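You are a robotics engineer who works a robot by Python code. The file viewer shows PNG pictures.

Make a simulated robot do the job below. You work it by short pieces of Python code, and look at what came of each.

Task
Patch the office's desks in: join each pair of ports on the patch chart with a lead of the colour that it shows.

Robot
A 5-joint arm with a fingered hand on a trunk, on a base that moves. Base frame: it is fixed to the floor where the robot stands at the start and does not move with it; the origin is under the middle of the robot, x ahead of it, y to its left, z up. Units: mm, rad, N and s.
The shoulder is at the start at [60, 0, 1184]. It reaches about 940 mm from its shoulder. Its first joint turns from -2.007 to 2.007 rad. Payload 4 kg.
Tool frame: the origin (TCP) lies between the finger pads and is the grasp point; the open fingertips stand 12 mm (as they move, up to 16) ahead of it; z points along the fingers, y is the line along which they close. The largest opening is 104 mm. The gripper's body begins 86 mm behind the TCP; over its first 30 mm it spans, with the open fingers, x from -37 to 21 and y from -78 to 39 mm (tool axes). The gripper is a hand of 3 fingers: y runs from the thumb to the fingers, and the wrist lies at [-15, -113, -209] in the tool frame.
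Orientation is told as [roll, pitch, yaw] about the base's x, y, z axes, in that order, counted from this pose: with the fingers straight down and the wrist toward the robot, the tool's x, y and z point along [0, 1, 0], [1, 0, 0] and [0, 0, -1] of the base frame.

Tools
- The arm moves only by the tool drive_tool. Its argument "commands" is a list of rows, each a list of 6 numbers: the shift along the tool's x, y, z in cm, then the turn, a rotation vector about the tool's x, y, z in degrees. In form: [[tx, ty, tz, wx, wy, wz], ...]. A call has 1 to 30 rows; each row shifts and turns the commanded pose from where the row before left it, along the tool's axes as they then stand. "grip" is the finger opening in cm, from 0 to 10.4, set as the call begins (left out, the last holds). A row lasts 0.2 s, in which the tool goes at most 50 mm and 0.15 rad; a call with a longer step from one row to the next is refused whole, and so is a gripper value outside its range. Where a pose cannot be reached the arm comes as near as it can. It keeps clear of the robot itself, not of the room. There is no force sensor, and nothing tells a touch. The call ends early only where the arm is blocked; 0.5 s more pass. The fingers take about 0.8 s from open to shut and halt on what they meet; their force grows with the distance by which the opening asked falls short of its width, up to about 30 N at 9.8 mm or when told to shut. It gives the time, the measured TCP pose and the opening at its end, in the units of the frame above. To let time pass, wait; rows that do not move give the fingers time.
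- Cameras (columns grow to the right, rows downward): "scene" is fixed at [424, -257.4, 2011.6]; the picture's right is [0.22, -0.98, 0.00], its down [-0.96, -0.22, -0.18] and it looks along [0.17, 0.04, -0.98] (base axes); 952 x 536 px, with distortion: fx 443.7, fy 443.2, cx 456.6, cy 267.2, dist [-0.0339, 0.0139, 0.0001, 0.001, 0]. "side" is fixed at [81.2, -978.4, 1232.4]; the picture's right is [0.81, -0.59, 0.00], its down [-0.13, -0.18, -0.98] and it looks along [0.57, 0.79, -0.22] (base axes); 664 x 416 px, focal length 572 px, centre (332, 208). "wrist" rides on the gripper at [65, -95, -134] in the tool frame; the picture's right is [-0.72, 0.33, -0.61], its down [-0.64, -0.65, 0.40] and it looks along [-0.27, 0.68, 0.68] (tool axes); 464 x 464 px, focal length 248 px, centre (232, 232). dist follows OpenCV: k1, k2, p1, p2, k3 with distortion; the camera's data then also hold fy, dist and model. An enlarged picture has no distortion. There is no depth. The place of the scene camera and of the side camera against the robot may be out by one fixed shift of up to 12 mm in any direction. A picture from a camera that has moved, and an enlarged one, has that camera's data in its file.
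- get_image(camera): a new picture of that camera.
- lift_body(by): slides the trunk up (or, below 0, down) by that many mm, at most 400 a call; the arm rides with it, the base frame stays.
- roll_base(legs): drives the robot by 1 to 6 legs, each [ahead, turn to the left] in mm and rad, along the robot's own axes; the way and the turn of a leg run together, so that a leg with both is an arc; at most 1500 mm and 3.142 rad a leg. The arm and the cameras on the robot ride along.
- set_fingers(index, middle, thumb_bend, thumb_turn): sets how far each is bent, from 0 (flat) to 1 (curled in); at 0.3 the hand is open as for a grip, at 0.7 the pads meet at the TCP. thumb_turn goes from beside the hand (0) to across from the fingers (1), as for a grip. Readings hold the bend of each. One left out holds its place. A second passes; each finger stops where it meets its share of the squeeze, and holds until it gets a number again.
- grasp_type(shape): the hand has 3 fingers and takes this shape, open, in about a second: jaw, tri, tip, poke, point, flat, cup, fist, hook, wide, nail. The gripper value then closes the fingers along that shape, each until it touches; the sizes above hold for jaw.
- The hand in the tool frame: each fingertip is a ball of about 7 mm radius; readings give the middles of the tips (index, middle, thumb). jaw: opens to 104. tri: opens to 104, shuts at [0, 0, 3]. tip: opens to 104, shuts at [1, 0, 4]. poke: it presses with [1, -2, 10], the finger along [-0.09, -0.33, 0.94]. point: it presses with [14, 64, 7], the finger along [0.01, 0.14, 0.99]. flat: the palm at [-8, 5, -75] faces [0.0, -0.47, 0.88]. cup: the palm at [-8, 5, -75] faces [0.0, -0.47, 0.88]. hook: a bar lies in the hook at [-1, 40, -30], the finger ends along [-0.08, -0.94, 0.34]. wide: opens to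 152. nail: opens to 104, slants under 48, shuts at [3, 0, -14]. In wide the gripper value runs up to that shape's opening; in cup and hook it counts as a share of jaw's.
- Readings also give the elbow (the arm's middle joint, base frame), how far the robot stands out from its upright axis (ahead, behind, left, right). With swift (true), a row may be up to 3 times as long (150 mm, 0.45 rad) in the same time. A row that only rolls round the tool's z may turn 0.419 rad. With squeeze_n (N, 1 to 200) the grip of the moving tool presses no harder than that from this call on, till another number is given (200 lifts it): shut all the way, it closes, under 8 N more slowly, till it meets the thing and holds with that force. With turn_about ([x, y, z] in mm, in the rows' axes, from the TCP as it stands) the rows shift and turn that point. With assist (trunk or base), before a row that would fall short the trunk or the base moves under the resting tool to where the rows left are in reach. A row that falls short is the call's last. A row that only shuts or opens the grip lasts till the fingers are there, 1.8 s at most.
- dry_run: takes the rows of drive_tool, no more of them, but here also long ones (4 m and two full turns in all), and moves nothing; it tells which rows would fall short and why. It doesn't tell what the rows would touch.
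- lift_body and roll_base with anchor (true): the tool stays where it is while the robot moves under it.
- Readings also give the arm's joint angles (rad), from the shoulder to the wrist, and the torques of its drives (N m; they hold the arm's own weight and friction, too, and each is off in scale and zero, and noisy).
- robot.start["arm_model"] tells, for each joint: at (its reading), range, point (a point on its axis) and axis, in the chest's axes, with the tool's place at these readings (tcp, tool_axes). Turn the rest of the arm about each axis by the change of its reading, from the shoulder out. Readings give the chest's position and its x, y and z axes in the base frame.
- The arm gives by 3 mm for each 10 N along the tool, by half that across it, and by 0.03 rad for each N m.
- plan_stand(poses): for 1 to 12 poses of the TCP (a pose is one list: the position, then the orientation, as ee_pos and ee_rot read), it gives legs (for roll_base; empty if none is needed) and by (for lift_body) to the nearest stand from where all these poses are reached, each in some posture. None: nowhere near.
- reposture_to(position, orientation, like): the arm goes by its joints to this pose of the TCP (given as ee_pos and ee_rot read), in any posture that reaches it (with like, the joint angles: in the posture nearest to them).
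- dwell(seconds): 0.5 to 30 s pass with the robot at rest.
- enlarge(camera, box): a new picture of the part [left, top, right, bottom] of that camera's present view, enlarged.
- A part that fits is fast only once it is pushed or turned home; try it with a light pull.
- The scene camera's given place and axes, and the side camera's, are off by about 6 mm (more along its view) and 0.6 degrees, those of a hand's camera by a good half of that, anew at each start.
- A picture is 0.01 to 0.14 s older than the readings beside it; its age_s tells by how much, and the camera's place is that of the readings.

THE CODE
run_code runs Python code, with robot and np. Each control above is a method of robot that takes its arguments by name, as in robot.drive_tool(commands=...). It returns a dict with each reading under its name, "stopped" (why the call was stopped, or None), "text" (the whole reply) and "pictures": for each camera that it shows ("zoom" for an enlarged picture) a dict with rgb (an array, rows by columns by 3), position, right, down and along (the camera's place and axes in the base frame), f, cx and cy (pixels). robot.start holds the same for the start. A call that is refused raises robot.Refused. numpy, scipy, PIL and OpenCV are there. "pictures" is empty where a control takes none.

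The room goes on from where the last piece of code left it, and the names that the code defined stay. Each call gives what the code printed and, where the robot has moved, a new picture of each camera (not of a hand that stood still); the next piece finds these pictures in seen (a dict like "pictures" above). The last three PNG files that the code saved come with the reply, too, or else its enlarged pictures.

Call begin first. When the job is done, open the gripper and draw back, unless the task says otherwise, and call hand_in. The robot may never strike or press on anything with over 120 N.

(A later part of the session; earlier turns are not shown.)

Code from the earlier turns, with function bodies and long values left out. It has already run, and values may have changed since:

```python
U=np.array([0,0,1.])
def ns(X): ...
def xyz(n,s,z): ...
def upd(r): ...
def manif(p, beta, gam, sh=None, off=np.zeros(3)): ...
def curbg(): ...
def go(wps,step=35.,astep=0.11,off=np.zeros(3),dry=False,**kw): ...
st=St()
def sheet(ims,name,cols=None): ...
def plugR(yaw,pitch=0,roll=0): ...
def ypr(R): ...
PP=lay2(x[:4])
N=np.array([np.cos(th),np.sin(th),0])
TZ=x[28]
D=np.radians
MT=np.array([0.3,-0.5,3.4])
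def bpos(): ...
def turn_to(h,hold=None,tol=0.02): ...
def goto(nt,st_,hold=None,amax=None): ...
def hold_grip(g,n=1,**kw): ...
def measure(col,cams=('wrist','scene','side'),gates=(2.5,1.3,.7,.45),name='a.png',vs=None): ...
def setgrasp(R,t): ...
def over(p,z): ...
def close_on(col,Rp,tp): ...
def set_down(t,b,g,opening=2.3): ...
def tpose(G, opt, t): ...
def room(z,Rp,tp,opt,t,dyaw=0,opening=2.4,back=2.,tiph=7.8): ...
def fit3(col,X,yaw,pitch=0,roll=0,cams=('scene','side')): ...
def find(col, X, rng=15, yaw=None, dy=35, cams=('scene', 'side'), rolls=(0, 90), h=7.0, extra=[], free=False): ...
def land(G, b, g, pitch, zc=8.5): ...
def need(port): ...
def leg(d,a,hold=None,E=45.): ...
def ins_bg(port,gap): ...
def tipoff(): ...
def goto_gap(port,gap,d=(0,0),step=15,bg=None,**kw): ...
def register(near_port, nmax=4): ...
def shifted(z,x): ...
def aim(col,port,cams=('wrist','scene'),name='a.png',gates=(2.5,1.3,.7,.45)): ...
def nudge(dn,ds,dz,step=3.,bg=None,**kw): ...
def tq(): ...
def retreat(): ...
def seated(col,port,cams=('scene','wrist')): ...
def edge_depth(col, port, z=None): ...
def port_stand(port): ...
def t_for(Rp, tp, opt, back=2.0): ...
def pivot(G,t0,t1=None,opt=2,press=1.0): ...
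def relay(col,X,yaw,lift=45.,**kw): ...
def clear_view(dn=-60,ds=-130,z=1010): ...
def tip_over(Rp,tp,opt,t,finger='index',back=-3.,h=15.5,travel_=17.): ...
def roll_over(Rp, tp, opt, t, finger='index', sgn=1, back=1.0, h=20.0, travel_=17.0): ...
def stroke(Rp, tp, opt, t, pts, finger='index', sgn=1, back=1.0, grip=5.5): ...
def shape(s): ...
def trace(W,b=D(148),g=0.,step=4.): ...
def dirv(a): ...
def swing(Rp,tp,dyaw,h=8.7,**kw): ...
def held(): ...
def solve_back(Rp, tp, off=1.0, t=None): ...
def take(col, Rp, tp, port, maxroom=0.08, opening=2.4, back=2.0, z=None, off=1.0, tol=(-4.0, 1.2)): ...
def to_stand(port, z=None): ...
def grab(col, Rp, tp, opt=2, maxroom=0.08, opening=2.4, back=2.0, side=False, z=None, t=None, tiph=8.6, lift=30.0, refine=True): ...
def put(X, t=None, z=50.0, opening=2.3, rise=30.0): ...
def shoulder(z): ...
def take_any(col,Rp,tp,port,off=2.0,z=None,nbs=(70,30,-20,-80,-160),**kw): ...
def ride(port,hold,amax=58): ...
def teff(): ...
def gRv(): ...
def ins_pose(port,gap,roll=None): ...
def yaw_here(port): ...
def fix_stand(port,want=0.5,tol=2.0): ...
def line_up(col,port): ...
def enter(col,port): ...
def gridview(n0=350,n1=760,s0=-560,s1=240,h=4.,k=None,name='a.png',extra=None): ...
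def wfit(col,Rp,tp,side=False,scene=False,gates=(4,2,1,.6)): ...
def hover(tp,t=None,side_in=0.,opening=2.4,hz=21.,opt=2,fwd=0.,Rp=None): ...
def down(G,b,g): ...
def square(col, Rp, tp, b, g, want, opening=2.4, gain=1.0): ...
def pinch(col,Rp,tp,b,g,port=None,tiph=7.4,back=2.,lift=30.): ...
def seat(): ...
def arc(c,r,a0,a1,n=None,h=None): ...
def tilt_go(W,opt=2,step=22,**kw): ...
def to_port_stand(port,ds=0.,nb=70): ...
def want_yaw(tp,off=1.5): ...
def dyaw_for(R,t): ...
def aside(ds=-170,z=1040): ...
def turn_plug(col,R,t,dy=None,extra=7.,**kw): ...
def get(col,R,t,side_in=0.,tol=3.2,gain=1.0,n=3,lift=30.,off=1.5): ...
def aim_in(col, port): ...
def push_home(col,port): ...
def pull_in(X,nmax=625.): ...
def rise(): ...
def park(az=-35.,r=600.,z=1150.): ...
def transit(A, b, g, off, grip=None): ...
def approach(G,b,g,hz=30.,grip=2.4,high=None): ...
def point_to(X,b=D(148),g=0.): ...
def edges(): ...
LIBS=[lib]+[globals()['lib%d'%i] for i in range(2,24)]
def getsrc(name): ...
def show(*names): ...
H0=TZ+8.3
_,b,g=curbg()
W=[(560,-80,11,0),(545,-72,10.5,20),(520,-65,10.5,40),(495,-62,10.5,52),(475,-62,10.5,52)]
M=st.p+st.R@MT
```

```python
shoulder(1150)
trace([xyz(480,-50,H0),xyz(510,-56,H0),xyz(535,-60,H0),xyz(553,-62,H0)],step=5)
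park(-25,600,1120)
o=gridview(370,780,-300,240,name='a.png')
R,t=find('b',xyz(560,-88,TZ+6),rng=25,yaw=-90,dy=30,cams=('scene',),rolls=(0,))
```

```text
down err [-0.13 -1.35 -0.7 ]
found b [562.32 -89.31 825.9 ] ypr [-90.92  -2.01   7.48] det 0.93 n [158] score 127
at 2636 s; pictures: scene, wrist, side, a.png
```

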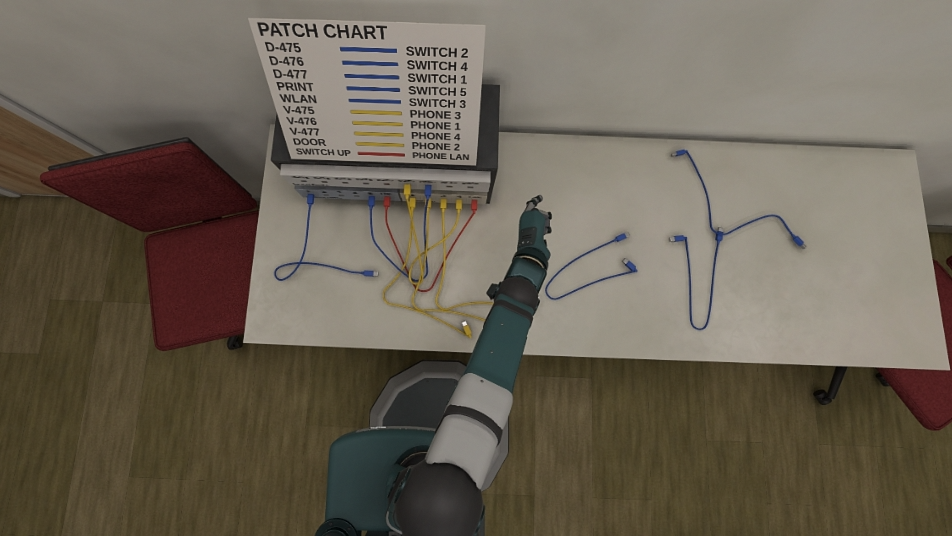

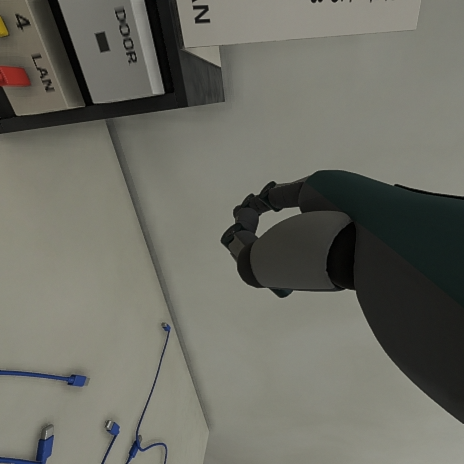

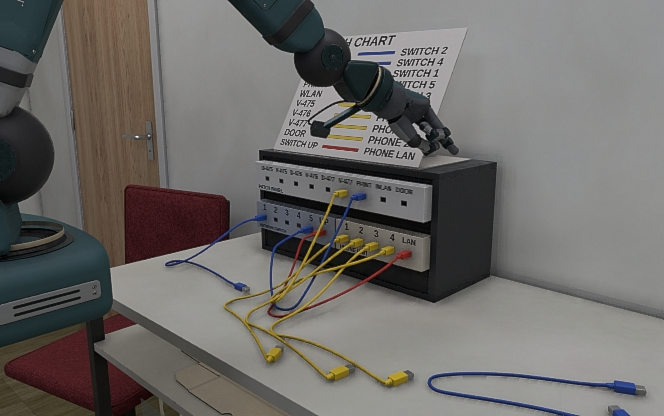

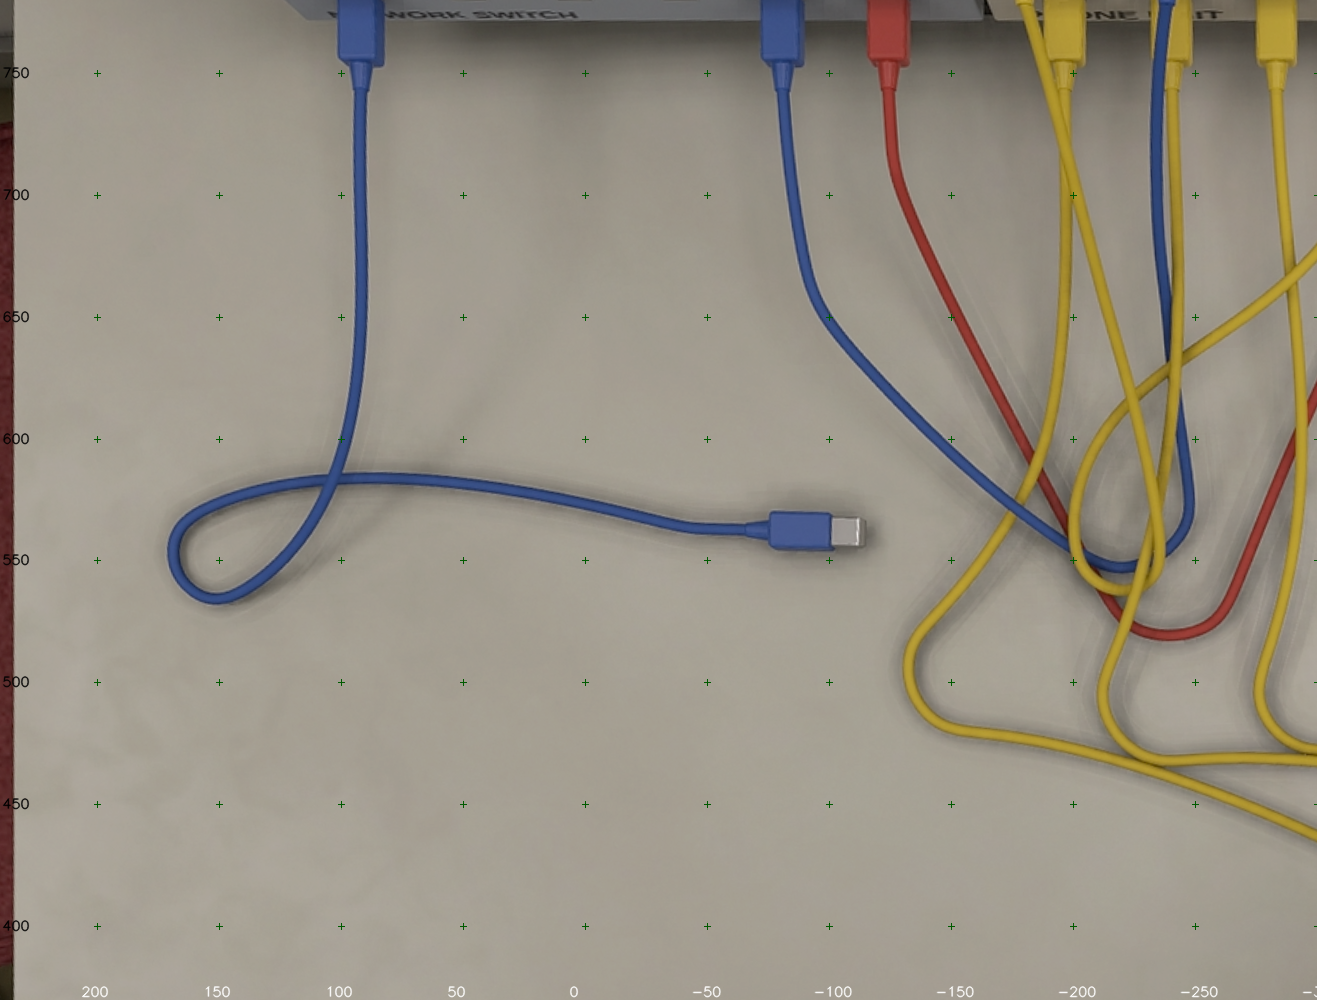

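```python
print(port_stand('D477'))
shoulder(1100); park(0,600,1120)
goto(0,-635); print(bpos())
park(20,600,1120)
R,t=find('b',xyz(562,-89,TZ+6),rng=8,yaw=-91,dy=15,cams=('scene',),rolls=(0,))
for tt in (-50,-47,-44): print(tt,tpose(t,2,tt)[2])
b,g,y=hover(t,t=-49.,hz=24); R,t=wfit('b',R,t); sheet(st.pims,'b.png')
```

```text
(70, np.float64(-713.9418716242141))
(np.float64(3.2690983213946176), np.float64(-638.2641874617165), np.float64(0.05247907016624298))
found b [562.31 -89.32 825.9 ] ypr [-90.92  -2.09   7.33] det 0.94 n [159] score 129
-50 -91.06551748251381
-47 -89.72377836370823
-44 -88.23011957060196
hand yaw -90.6
wfit [561.3  -83.97 825.83] [-91.5    0.23   0.35] [9]
at 2662 s; pictures: scene, wrist, side, b.png
```

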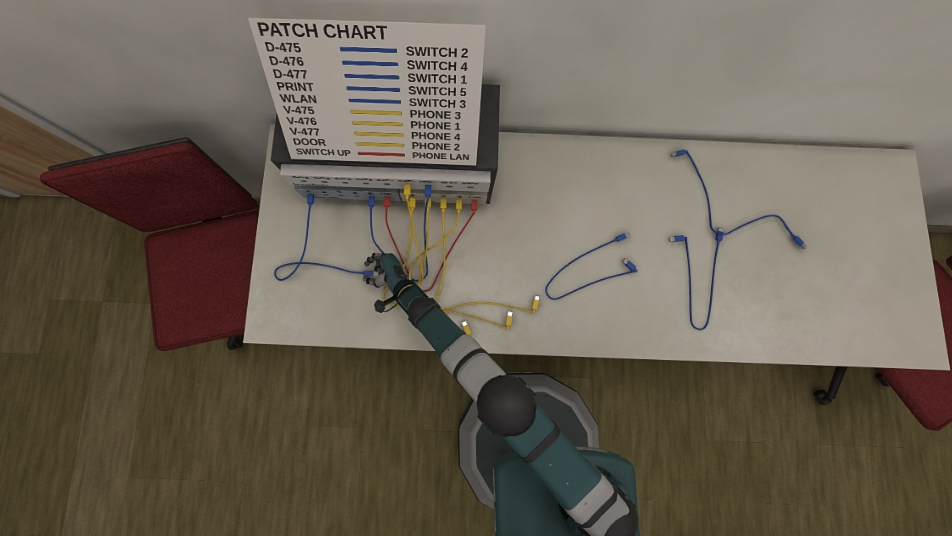

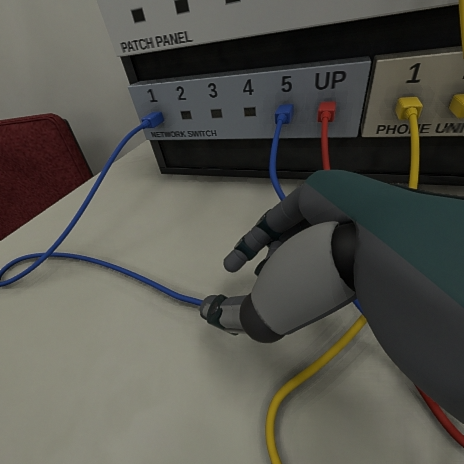

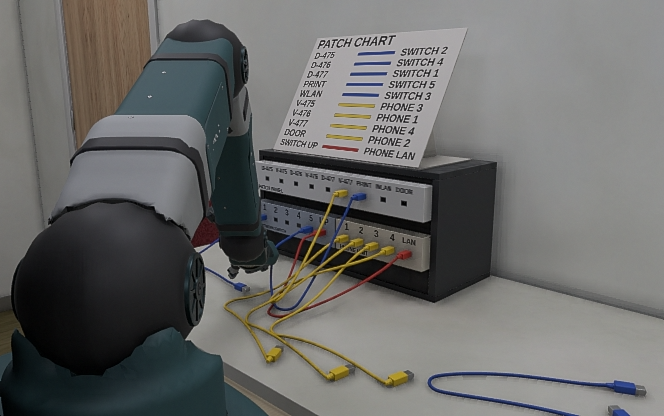

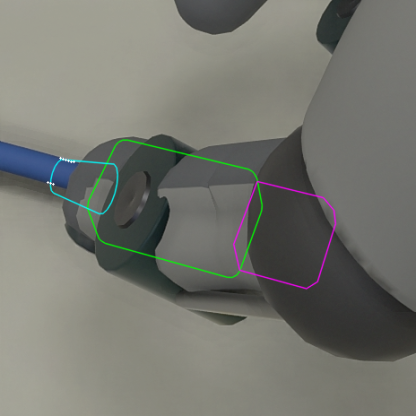

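```python
R=plugR(D(-90.9)); t=xyz(561.8,-89.0,TZ+5.9); st.pims=[]
b,g,y=tpose(t,2,-50.)
down(over(t,TZ+8.8),b,g); R,t=wfit('b',R,t,scene=True); assert st.nfit>60
pinch('b',R,t,b,g,tiph=7.4,back=1.,lift=12); sheet(st.pims,'b.png')
```

```text
down err [-1.3  -1.92  0.34]
wfit [562.74 -88.29 824.81] [-90.03  -1.22   7.97] [124, 131]
err [-1.05 -0.28  1.65]
plug [564.5 -86.9 831.2] ypr [-85.2  -0.2   9.6] in tool [-4.   2.3  6.3] ([110, 100], [0.13, 0.22])
seat: along -1.3, over the middle 4.8, skew 5.8, t_eff -50.3
at 2669 s; pictures: scene, wrist, side, b.png
```

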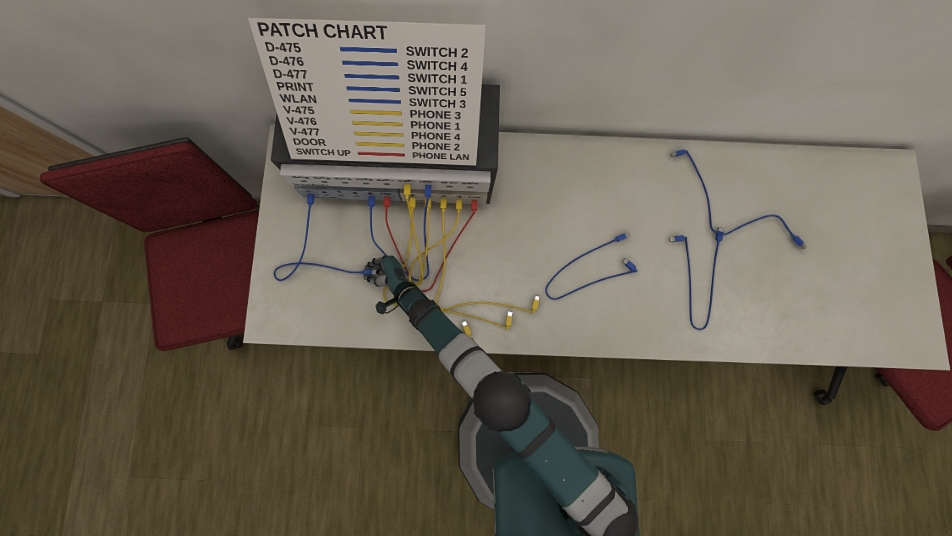

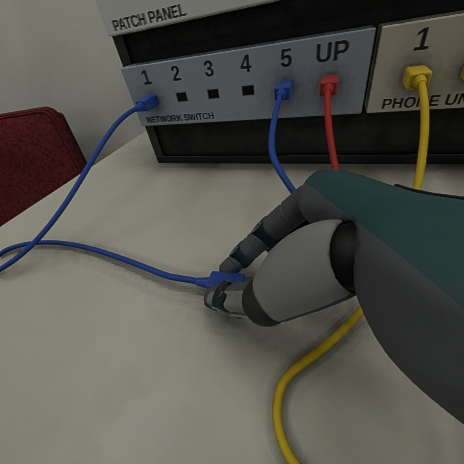

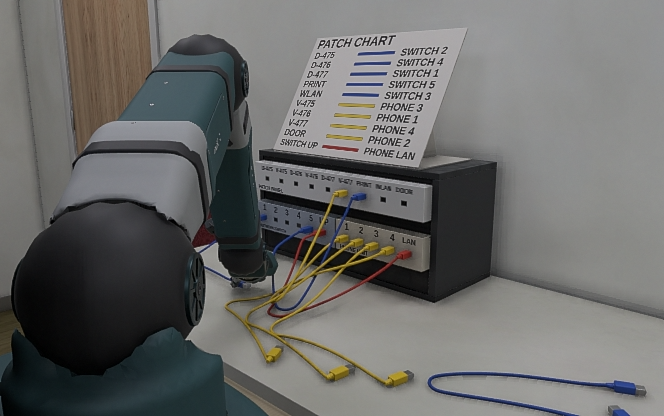

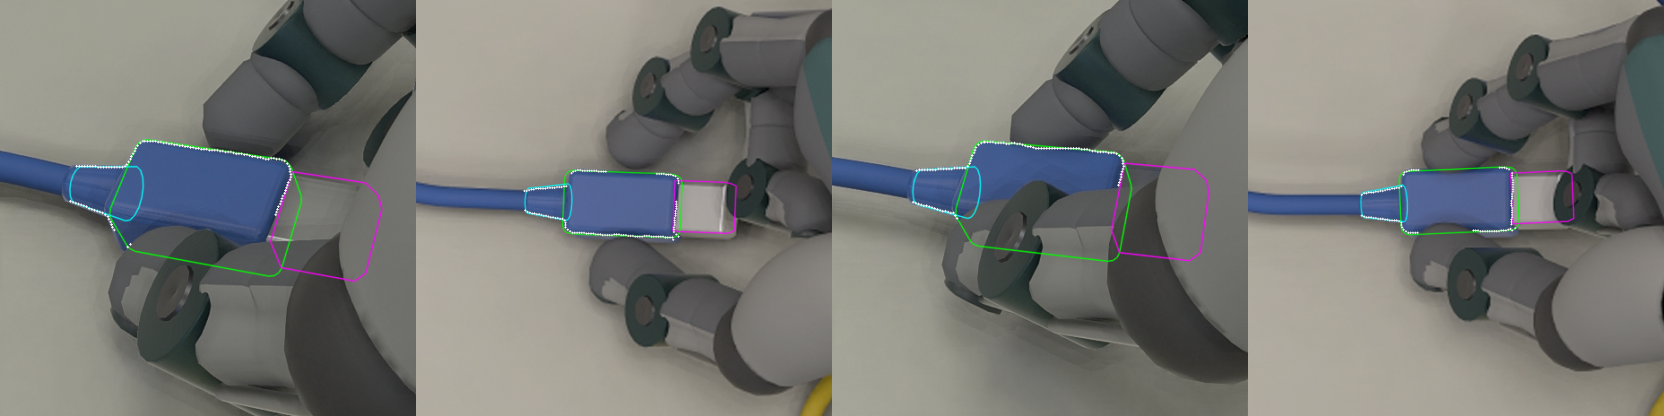

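```python
M=st.p+st.R@MT; go([(over(M,TZ+10),None,None)],off=MT,step=3)
tilt_go([(562,-85,10,-35),(562,-80,10.3,-20),(562,-76,10.3,-10)],step=10,mt=0); assert held()
go([(st.p+U*12,None,None)],step=6)
hp=st.p.copy(); n0,s0,h=bpos(); a=np.arctan2(-716-s0,70-n0)
turn_to(a,hp,0.015); n0,s0,h=bpos(); leg((70-n0)/np.cos(h),0,hp,E=20.); turn_to(0,hp,0.02); print(bpos(),held())
M=st.p+st.R@MT; y=tpose(M,2,-10)[2]; Rp=plugR(D(y)); setgrasp(Rp,M+Rp[:,0]-U*3.5)
measure('b',cams=('wrist','scene'),name='b.png',gates=(4,2,1,.5)); seat()
```

```text
(np.float64(70.63121209439902), np.float64(-714.9565314605329), np.float64(0.00022589559500207912)) True
plug [576.  -90.1 837.4] ypr [-42.  -10.9  -3.4] in tool [-3.6  1.4  6.2] ([116, 16], [0.16, 0.23])
seat: along -3.0, over the middle 3.3, skew 8.3, t_eff -21.2
at 2696 s; pictures: scene, wrist, side, b.png
```

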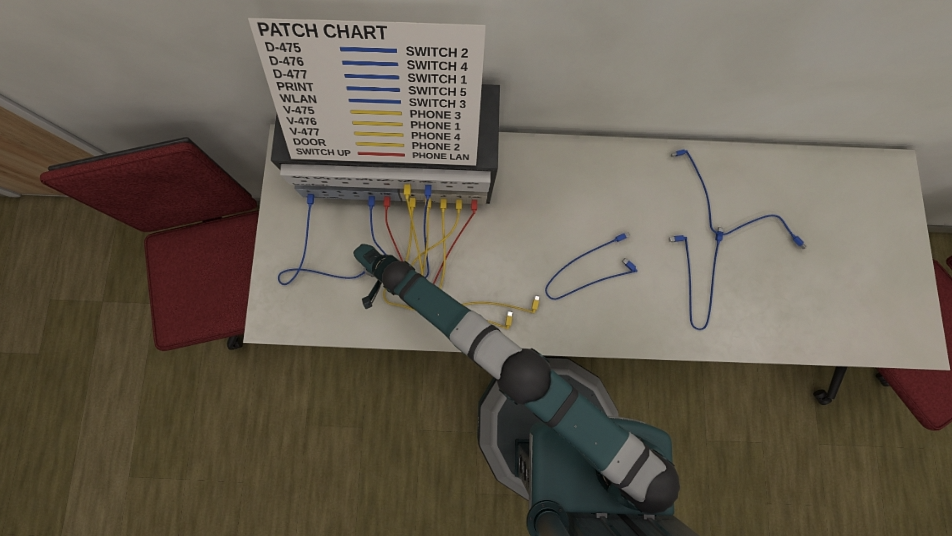

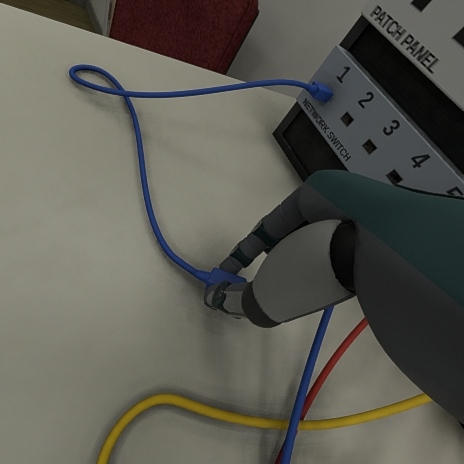

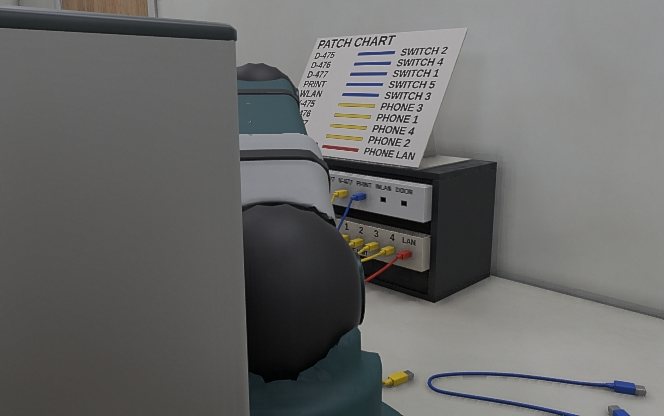

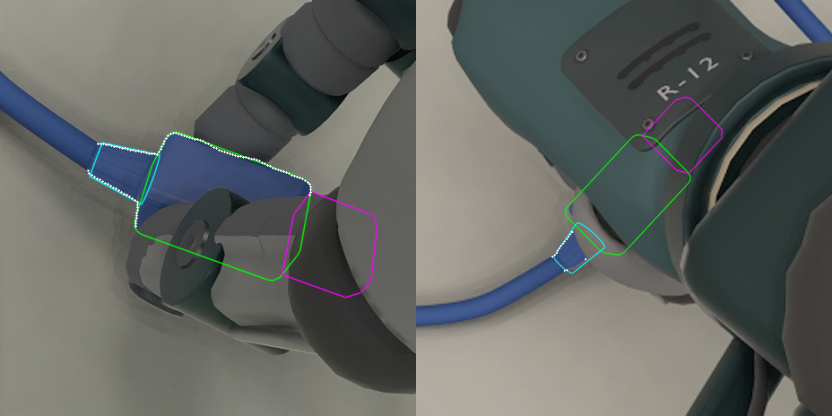

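```python
M=st.p+st.R@MT; go([(over(M,TZ+10),None,None)],off=MT,step=4)
tilt_go([(580,-82,10,10),(584,-78,9.6,30),(586,-75,9.2,45),(586,-75,8.8,54)],step=10,mt=0)
M=st.p+st.R@MT; print(ns(M)); _,b,g=curbg(); go([(over(M,TZ+7.0),b,g)],off=MT,step=2); M=st.p+st.R@MT; print(ns(M),held())
y=tpose(M,2,54)[2]; Rp=plugR(D(y+3)); setgrasp(Rp,over(M+2*Rp[:,0],TZ+6))
go([(st.p+U*25,None,None)],step=8)
measure('b',cams=('wrist','scene'),name='b.png',gates=(4,2,1,.5)); seat(); print(yaw_here('D477'))
```

```text
[583.86 -75.64 829.95]
[586.25 -74.23 828.46] True
plug [589.7 -73.  846.6] ypr [  3.8 -24.   10. ] in tool [-1.9  2.1  7.7] ([81, 83], [0.18, 0.17])
seat: along -3.7, over the middle 1.1, skew -9.0, t_eff 29.5
(np.float64(-4.740804476124481), np.float64(644.9492959597062))
at 2703 s; pictures: scene, wrist, side, b.png
```

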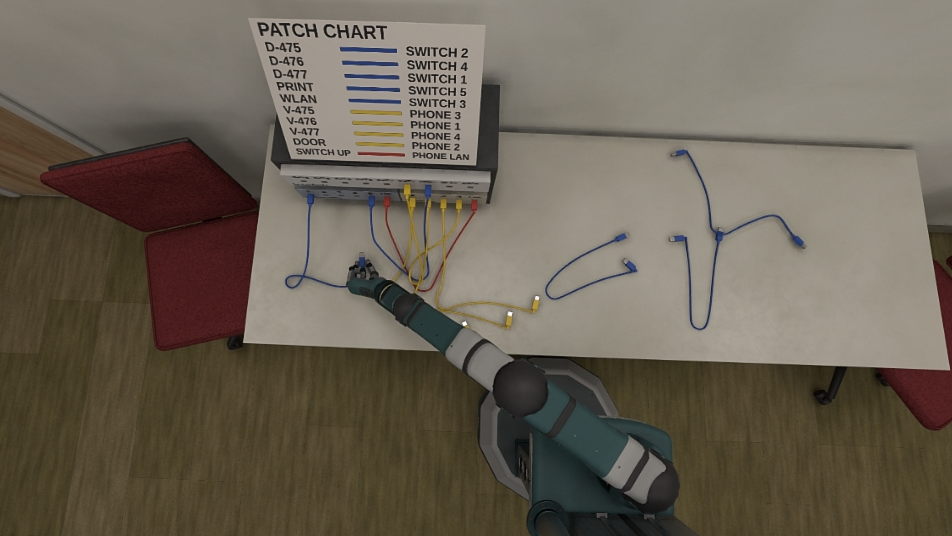

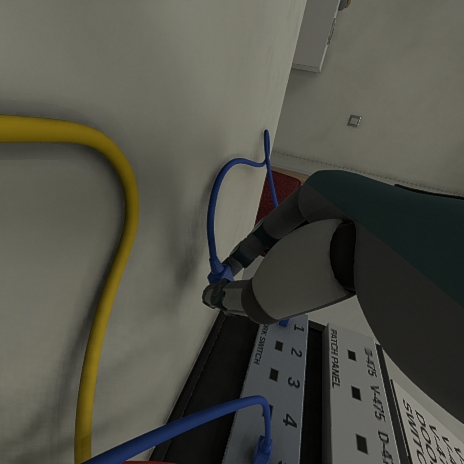

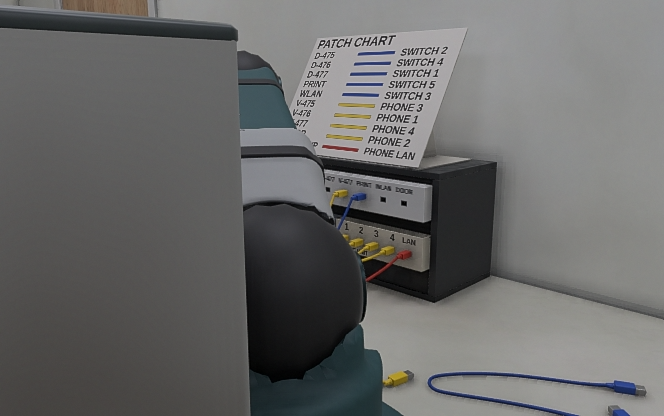

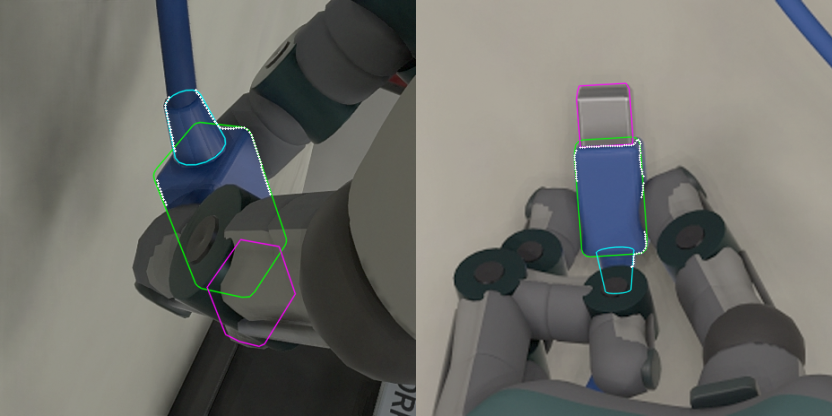

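```python
print(st.tips, st.r['opening'])
M=st.p+st.R@MT; b,g,y=tpose(M,2,55)
go([(over(M,TZ+12),b,g)],off=MT,step=5); go([(over(M,TZ+6.0),b,g)],off=MT,step=1.5); M=st.p+st.R@MT; print(ns(M),held())
Rp=plugR(D(y-8),D(-8)); setgrasp(Rp,over(M+3*Rp[:,0],TZ+7))
measure('b',cams=('wrist','scene'),name='a.png',gates=(4,2,1,.5)); seat(); print(st.tips)
hold_grip(0,2,squeeze_n=20)
measure('b',cams=('wrist','scene'),name='b.png',gates=(4,2,1,.5)); seat(); print(st.tips,st.r['opening'])
```

```text
[[ -0.4  13.4   6.3]
 [ -6.7  -2.6 -58.1]
 [  2.6 -12.    3.7]] 1.3
[585.73 -75.11 828.71] True
plug [591.1 -72.6 829.1] ypr [  3.8 -13.3   1.3] in tool [-3.3  0.7  8. ] ([78, 71], [0.19, 0.22])
seat: along -5.4, over the middle 0.6, skew -9.9, t_eff 41.7
[[  0.5  12.9   4.4]
 [ -7.7  -2.1 -58.3]
 [  0.1 -10.8   3.4]]
plug [591.1 -72.3 829.1] ypr [  3.  -14.    0.8] in tool [-3.3  1.1  7.7] ([88, 65], [0.2, 0.23])
seat: along -5.2, over the middle 0.6, skew -10.7, t_eff 40.9
[[  0.5  12.9   4.4]
 [ -7.7  -2.1 -58.3]
 [  0.1 -11.1   3. ]] 2.9
at 2706 s; pictures: scene, wrist, side, a.png, b.png
```

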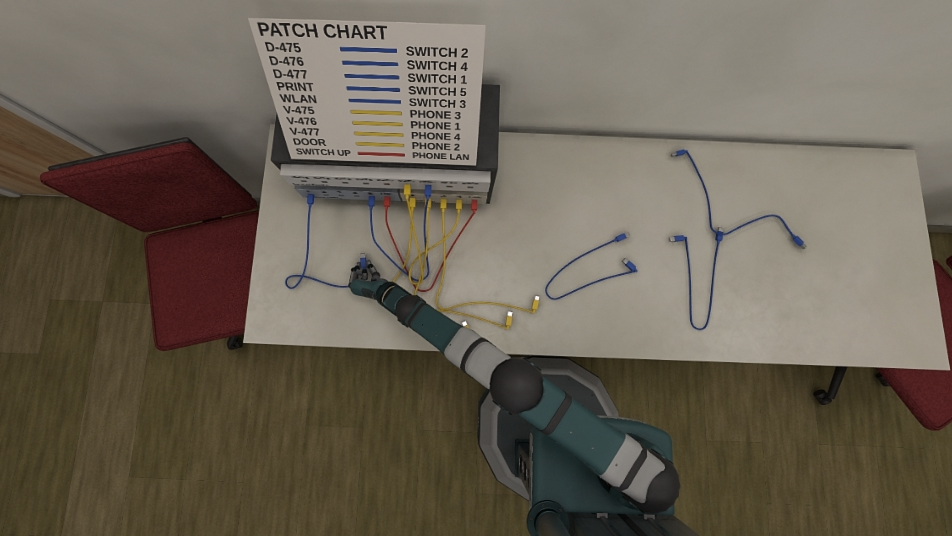

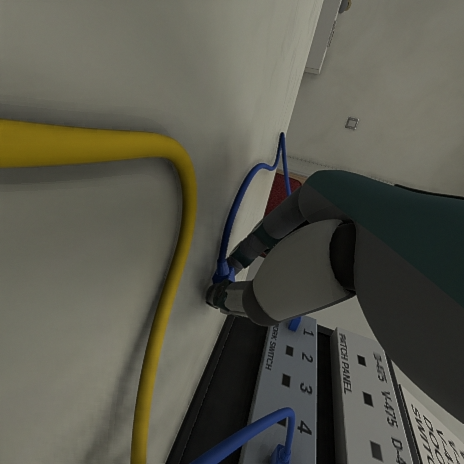

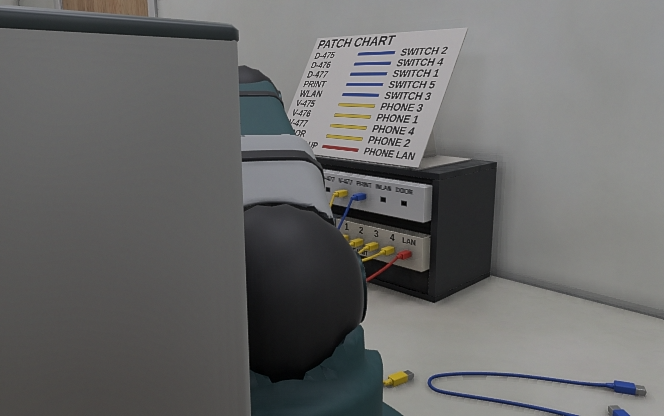

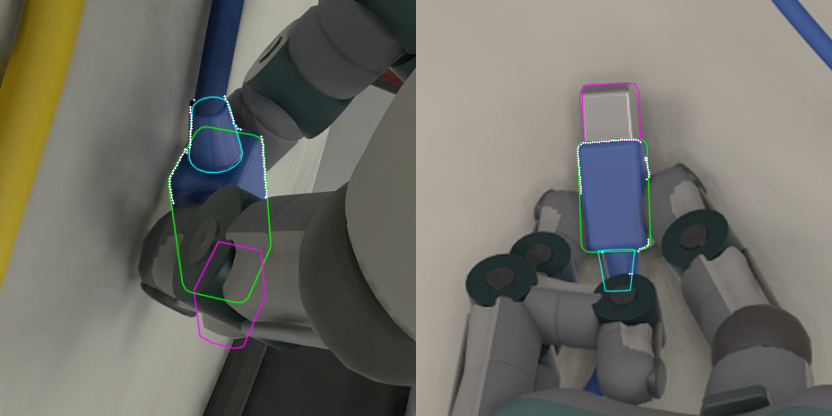

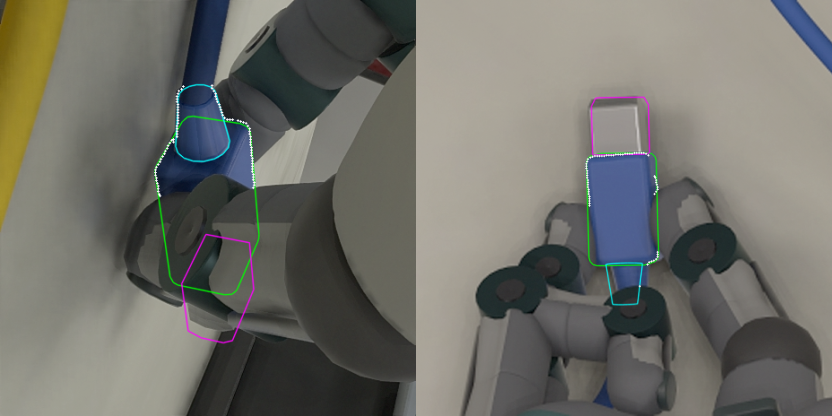

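```python
tilt_go([(586,-75,40,54),(595,-80,110,54),(620,-110,175,54),(665,-153,200,52)],step=22); assert held()
measure('b',cams=('wrist','scene'),name='b.png',gates=(4,2,1,.5)); seat(); print(yaw_here('D477'),st.tips)
```

```text
plug [ 668.9 -150.8 1018.4] ypr [ -2.8 -18.5   1.7] in tool [-2.5 -0.2  6.9] ([76, 96], [0.25, 0.17])
seat: along -4.2, over the middle -0.2, skew -7.2, t_eff 33.3
(np.float64(-5.462804329311129), np.float64(633.7822444067455)) [[  0.8  12.9   5.3]
 [ -8.   -1.8 -59. ]
 [  1.3 -11.3   4.4]]
at 2709 s; pictures: scene, wrist, side, b.png
```

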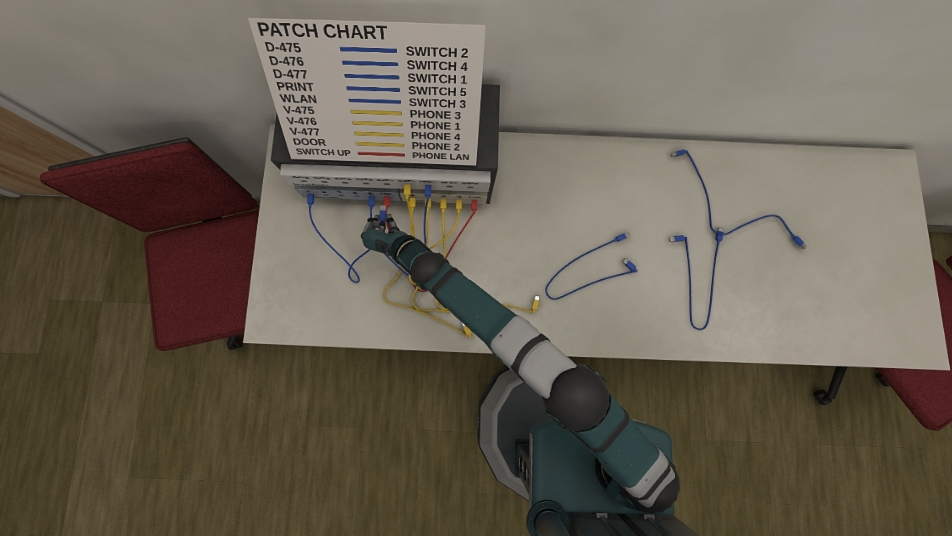

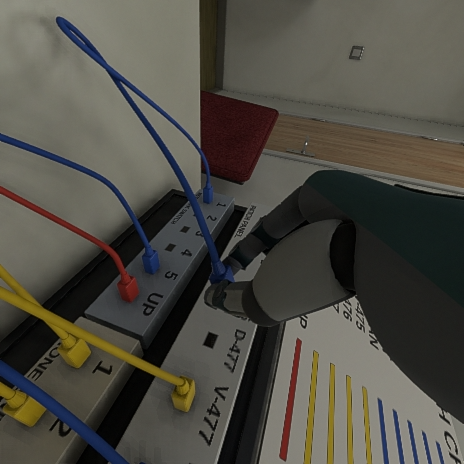

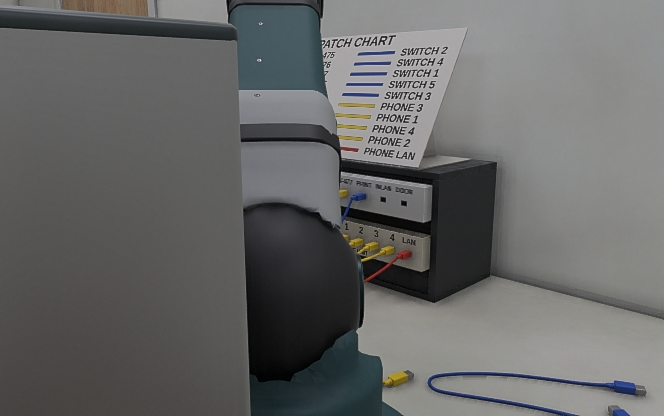

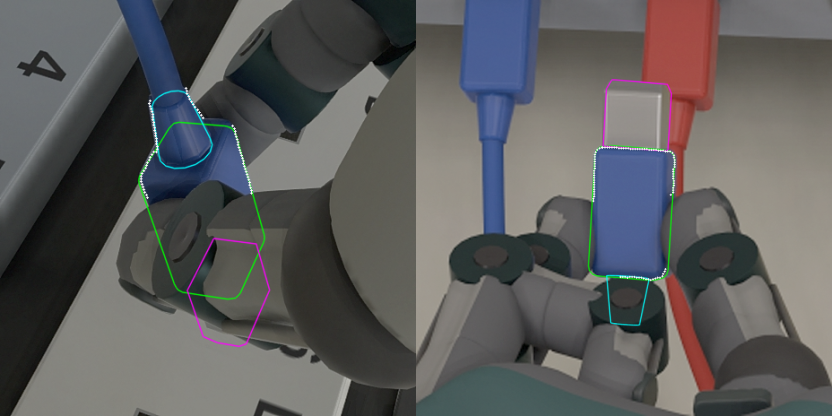

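```python
lib24='''
def line_up2(col,port,ymax=7.5):
    shoulder(PP[port][2]+165); goto_gap(port,45,step=20,d=(0,6)); goto_gap(port,12); e,a=aim(col,port,name=None)
    _,b,g=curbg(); b1,g1=ins_bg(port,0)
    if max(abs(b-b1),abs(g-g1))>D(1.8): goto_gap(port,10); e,a=aim(col,port,name=None)
    for i in range(6):
        dz=max(0,-a[1])*0.03; e=e-[0,0,dz]
        if e[0]>-3.3 and abs(e[1])<0.5 and abs(e[2])<(0.6 if st.nreg else 0.9): break
        tgt=-4.5 if (e[0]<-7 or np.hypot(e[1],e[2])>1.5) else -2.0
        nudge(tgt-e[0] if e[0]<tgt else 0,-e[1]*0.9,-e[2]*(0.9 if st.nreg else 0.6),step=2.5); e,a=aim(col,port,name=None)
    else: sheet(st.ims,'a.png'); raise RuntimeError('not lined up')
    st.e=e; st.a=a; st.i0=st.ims; st.q0=tq()[0]
    if abs(a[0])>ymax or a[1]>3.5 or a[1]<-27 or abs((a[2]+90)%180-90)>4: sheet(st.ims,'a.png'); raise RuntimeError('angles')
'''
exec(lib24); LIBS.append(lib24)
line_up2('b','D477'); enter('b','D477'); sheet(st.i0+st.ims,'a.png',2)
```

```text
tip [-11.     1.31  -1.09] ypr [ -6.7 -19.9   9.2] reg 1 ([79, 76], [0.17, 0.14])
tip [-9.92  1.81  2.58] ypr [  1.8 -21.3  -8.4] reg 2 ([90, 86], [0.15, 0.1])
tip [-4.65 -0.35  0.75] ypr [  1.8 -21.9  -9.1] reg 1 ([88, 93], [0.15, 0.1])
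tip [-2.66  0.63  1.39] ypr [  2.  -21.9  -9. ] reg 1 ([88, 92], [0.14, 0.09])
tip [-1.79 -0.87  0.15] ypr [  0.9 -22.3  -8.4] reg 1 ([91, 89], [0.16, 0.09])
tip [-1.78  0.5   0.56] ypr [  1.1 -21.9  -8.1] reg 1 ([86, 91], [0.13, 0.11])
tip [-1.7  -0.27  1.48] ypr [  1.1 -22.3  -8.5] reg 1 ([89, 89], [0.15, 0.09])
tip [-1.72 -0.02  0.33] ypr [  1.1 -22.3  -8. ] reg 1 ([85, 93], [0.14, 0.1])
Traceback (most recent call last):
  File "code196", line 16, in <module>
    line_up2('b','D477'); enter('b','D477'); sheet(st.i0+st.ims,'a.png',2)
    ~~~~~~~~^^^^^^^^^^^^
RuntimeError: not lined up
at 2720 s; pictures: scene, wrist, side, a.png
```

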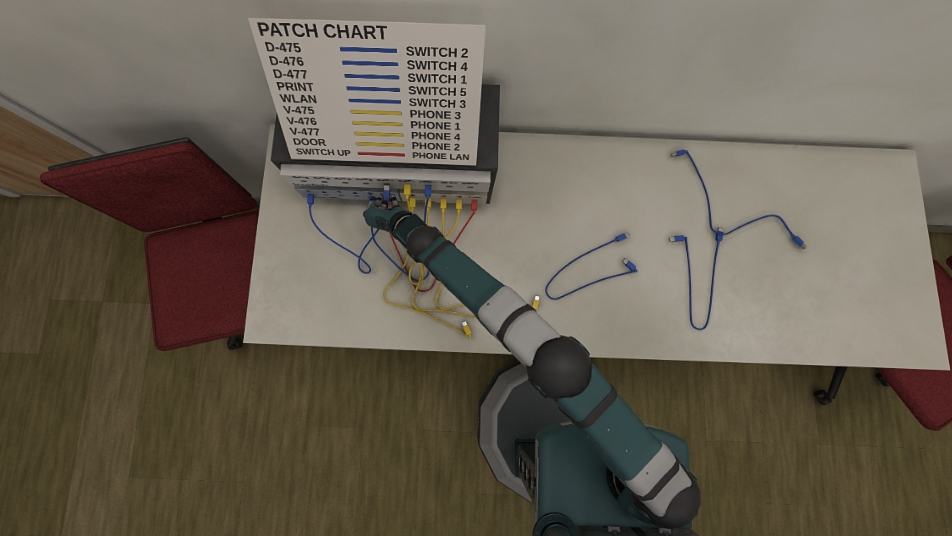

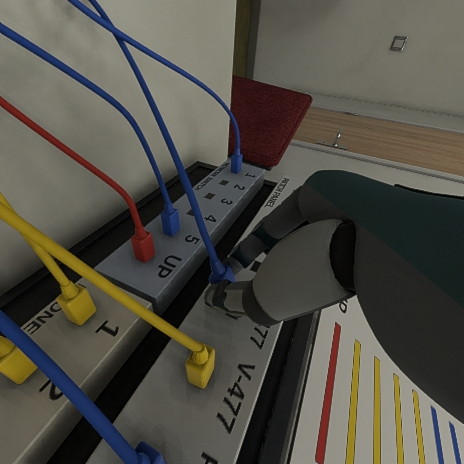

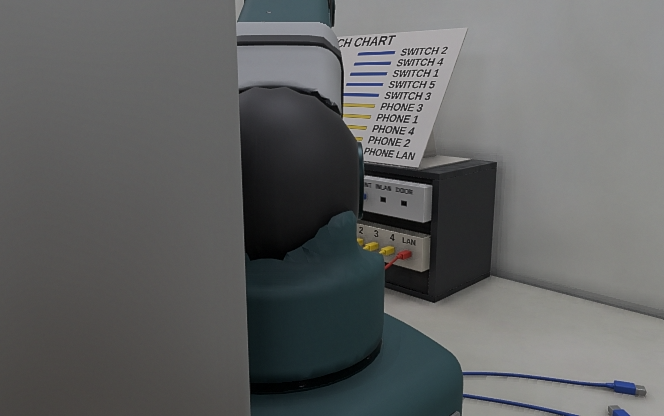

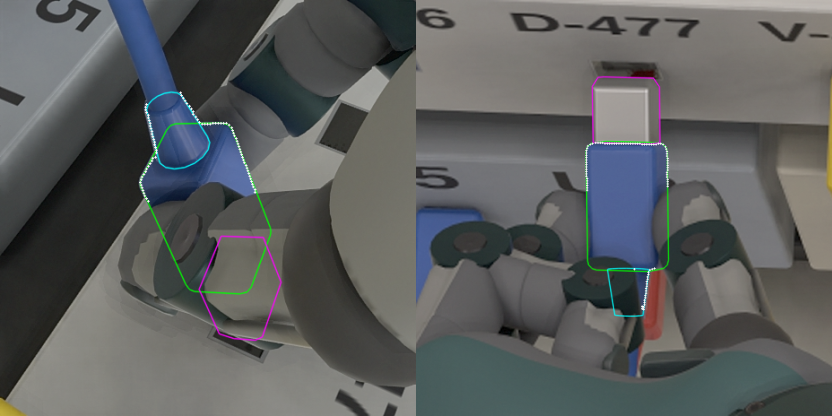

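```python
def fine(col,port,n=6):
    e,a=aim(col,port,name=None)
    for i in range(n):
        dz=max(0,-a[1])*0.03; e=e-[0,0,dz]
        if e[0]>-3.3 and abs(e[1])<0.55 and abs(e[2])<(0.65 if st.nreg else 0.9): break
        tgt=-4.5 if (e[0]<-7 or np.hypot(e[1],e[2])>1.5) else -2.0
        nudge(tgt-e[0] if e[0]<tgt else 0,-e[1]*0.7,-e[2]*0.65,step=2.5); e,a=aim(col,port,name=None)
    else: sheet(st.ims,'a.png'); raise RuntimeError('not lined up')
    st.e=e; st.a=a; st.i0=st.ims; st.q0=tq()[0]
nudge(-4,0,0); goto_gap('D477',7); fine('b','D477'); print(st.a)
assert abs(st.a[2])<4 and abs(st.a[0])<7 and st.a[1]>-27
enter('b','D477'); sheet(st.i0+st.ims,'a.png',2)
```

```text
tip [-6.78 -0.33  1.16] ypr [ -6.3 -23.9   3.6] reg 2 ([87, 69], [0.14, 0.19])
tip [-1.79 -0.33 -0.64] ypr [ -6.9 -23.9   5.6] reg 2 ([88, 78], [0.16, 0.21])
tip [-1.78 -0.02  0.82] ypr [ -6.7 -24.    4.5] reg 2 ([88, 76], [0.14, 0.17])
[ -6.68 -23.99   4.51]
Traceback (most recent call last):
  File "code197", line 11, in <module>
    assert abs(st.a[2])<4 and abs(st.a[0])<7 and st.a[1]>-27
           ^^^^^^^^^^^^^^^^^^^^^^^^^^^^^^^^^^^^^^^^^^^^^^^^^
AssertionError
at 2723 s; pictures: scene, wrist, side, 3188_zoom.png, 3190_zoom.png, 3191_zoom.png
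```

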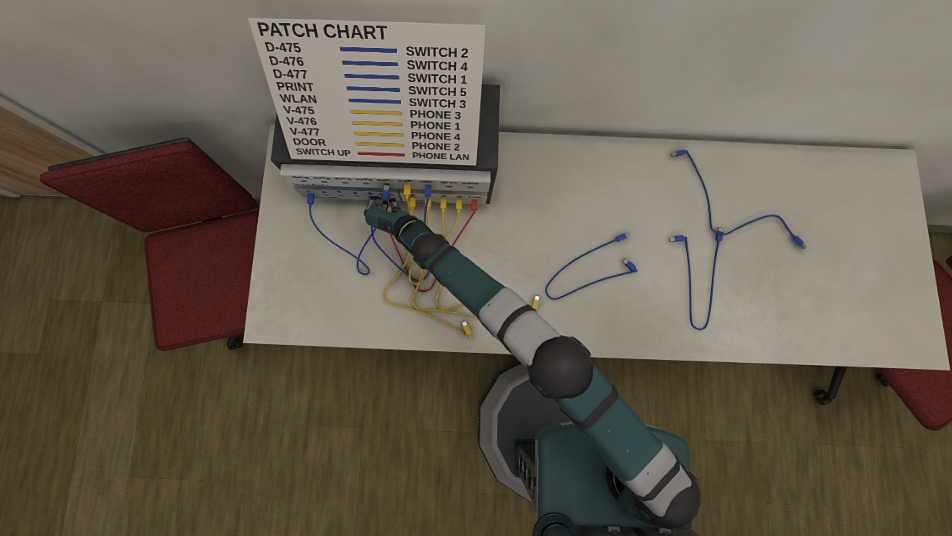

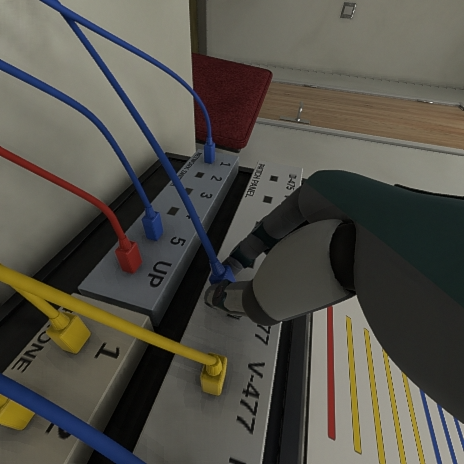

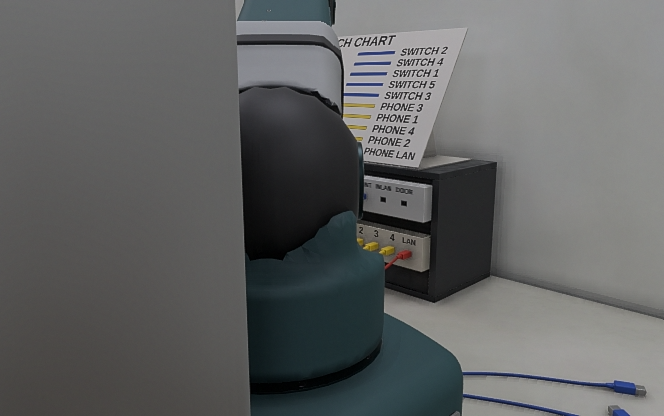

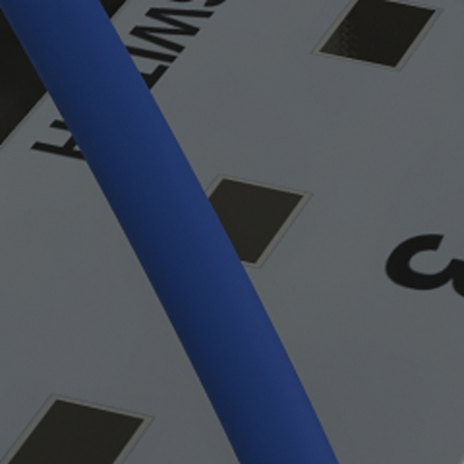

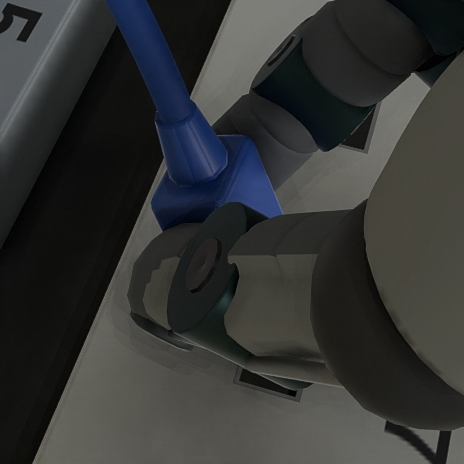

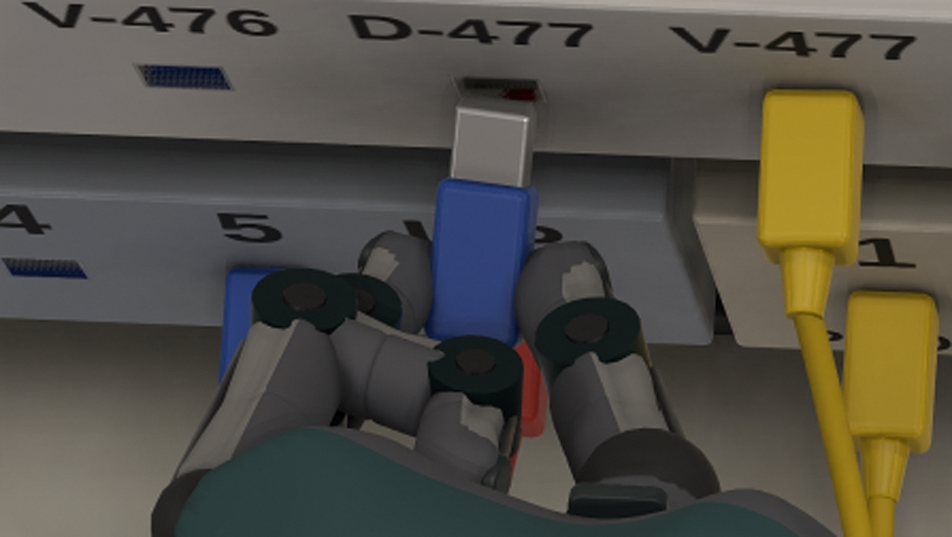

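```python
from scipy.optimize import least_squares
def level_roll(port,pitch=None):
    _,b0,g0=curbg(); X=st.p+st.R@tipoff(); a0=ypr(st.R@st.gR); pitch=a0[1] if pitch is None else pitch
    def f(x):
        R,_,_=manif(X,x[0],x[1],off=tipoff()); a=ypr(R@st.gR); return [a[1]-pitch,(a[2]+90)%180-90]
    x=least_squares(f,[b0,g0]).x; R,_,_=manif(X,x[0],x[1],off=tipoff()); print('bg',np.degrees([b0,g0]),np.degrees(x),ypr(R@st.gR)); return x
x=level_roll('D477',-23.)
nudge(-2.5,0,0); goto_gap('D477',5,bg=tuple(x)); fine('b','D477'); print(st.a)
assert abs(st.a[2])<4 and abs(st.a[0])<7 and st.a[1]>-27
enter('b','D477'); sheet(st.i0+st.ims,'a.png',2)
```

```text
bg [116.5 -62. ] [120.34 -64.1 ] [ -3.72 -23.     0.  ]
tip [-7.87  0.97 -0.24] ypr [ -4.2 -22.4  -1.6] reg 2 ([88, 77], [0.17, 0.11])
tip [-3.98  0.84  1.16] ypr [ -3.7 -22.5  -2.1] reg 2 ([89, 74], [0.15, 0.1])
tip [-2.2  -0.16  0.7 ] ypr [ -3.5 -22.6  -2.5] reg 2 ([89, 73], [0.13, 0.1])
[ -3.47 -22.57  -2.46]
tip [ 1.83 -0.08  0.67] ypr [ -4.5 -24.4   1.5] reg 2 ([87, 77], [0.14, 0.11])
tip [ 2.89 -0.14  0.26] ypr [-7.1 -7.9  1.8] reg 3 ([89, 64], [0.13, 0.09])
 J1 3.4
Traceback (most recent call last):
  File "code198", line 10, in <module>
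    enter('b','D477'); sheet(st.i0+st.ims,'a.png',2)
    ~~~~~^^^^^^^^^^^^
RuntimeError: did not enter
at 2729 s; pictures: scene, wrist, side, a.png
```

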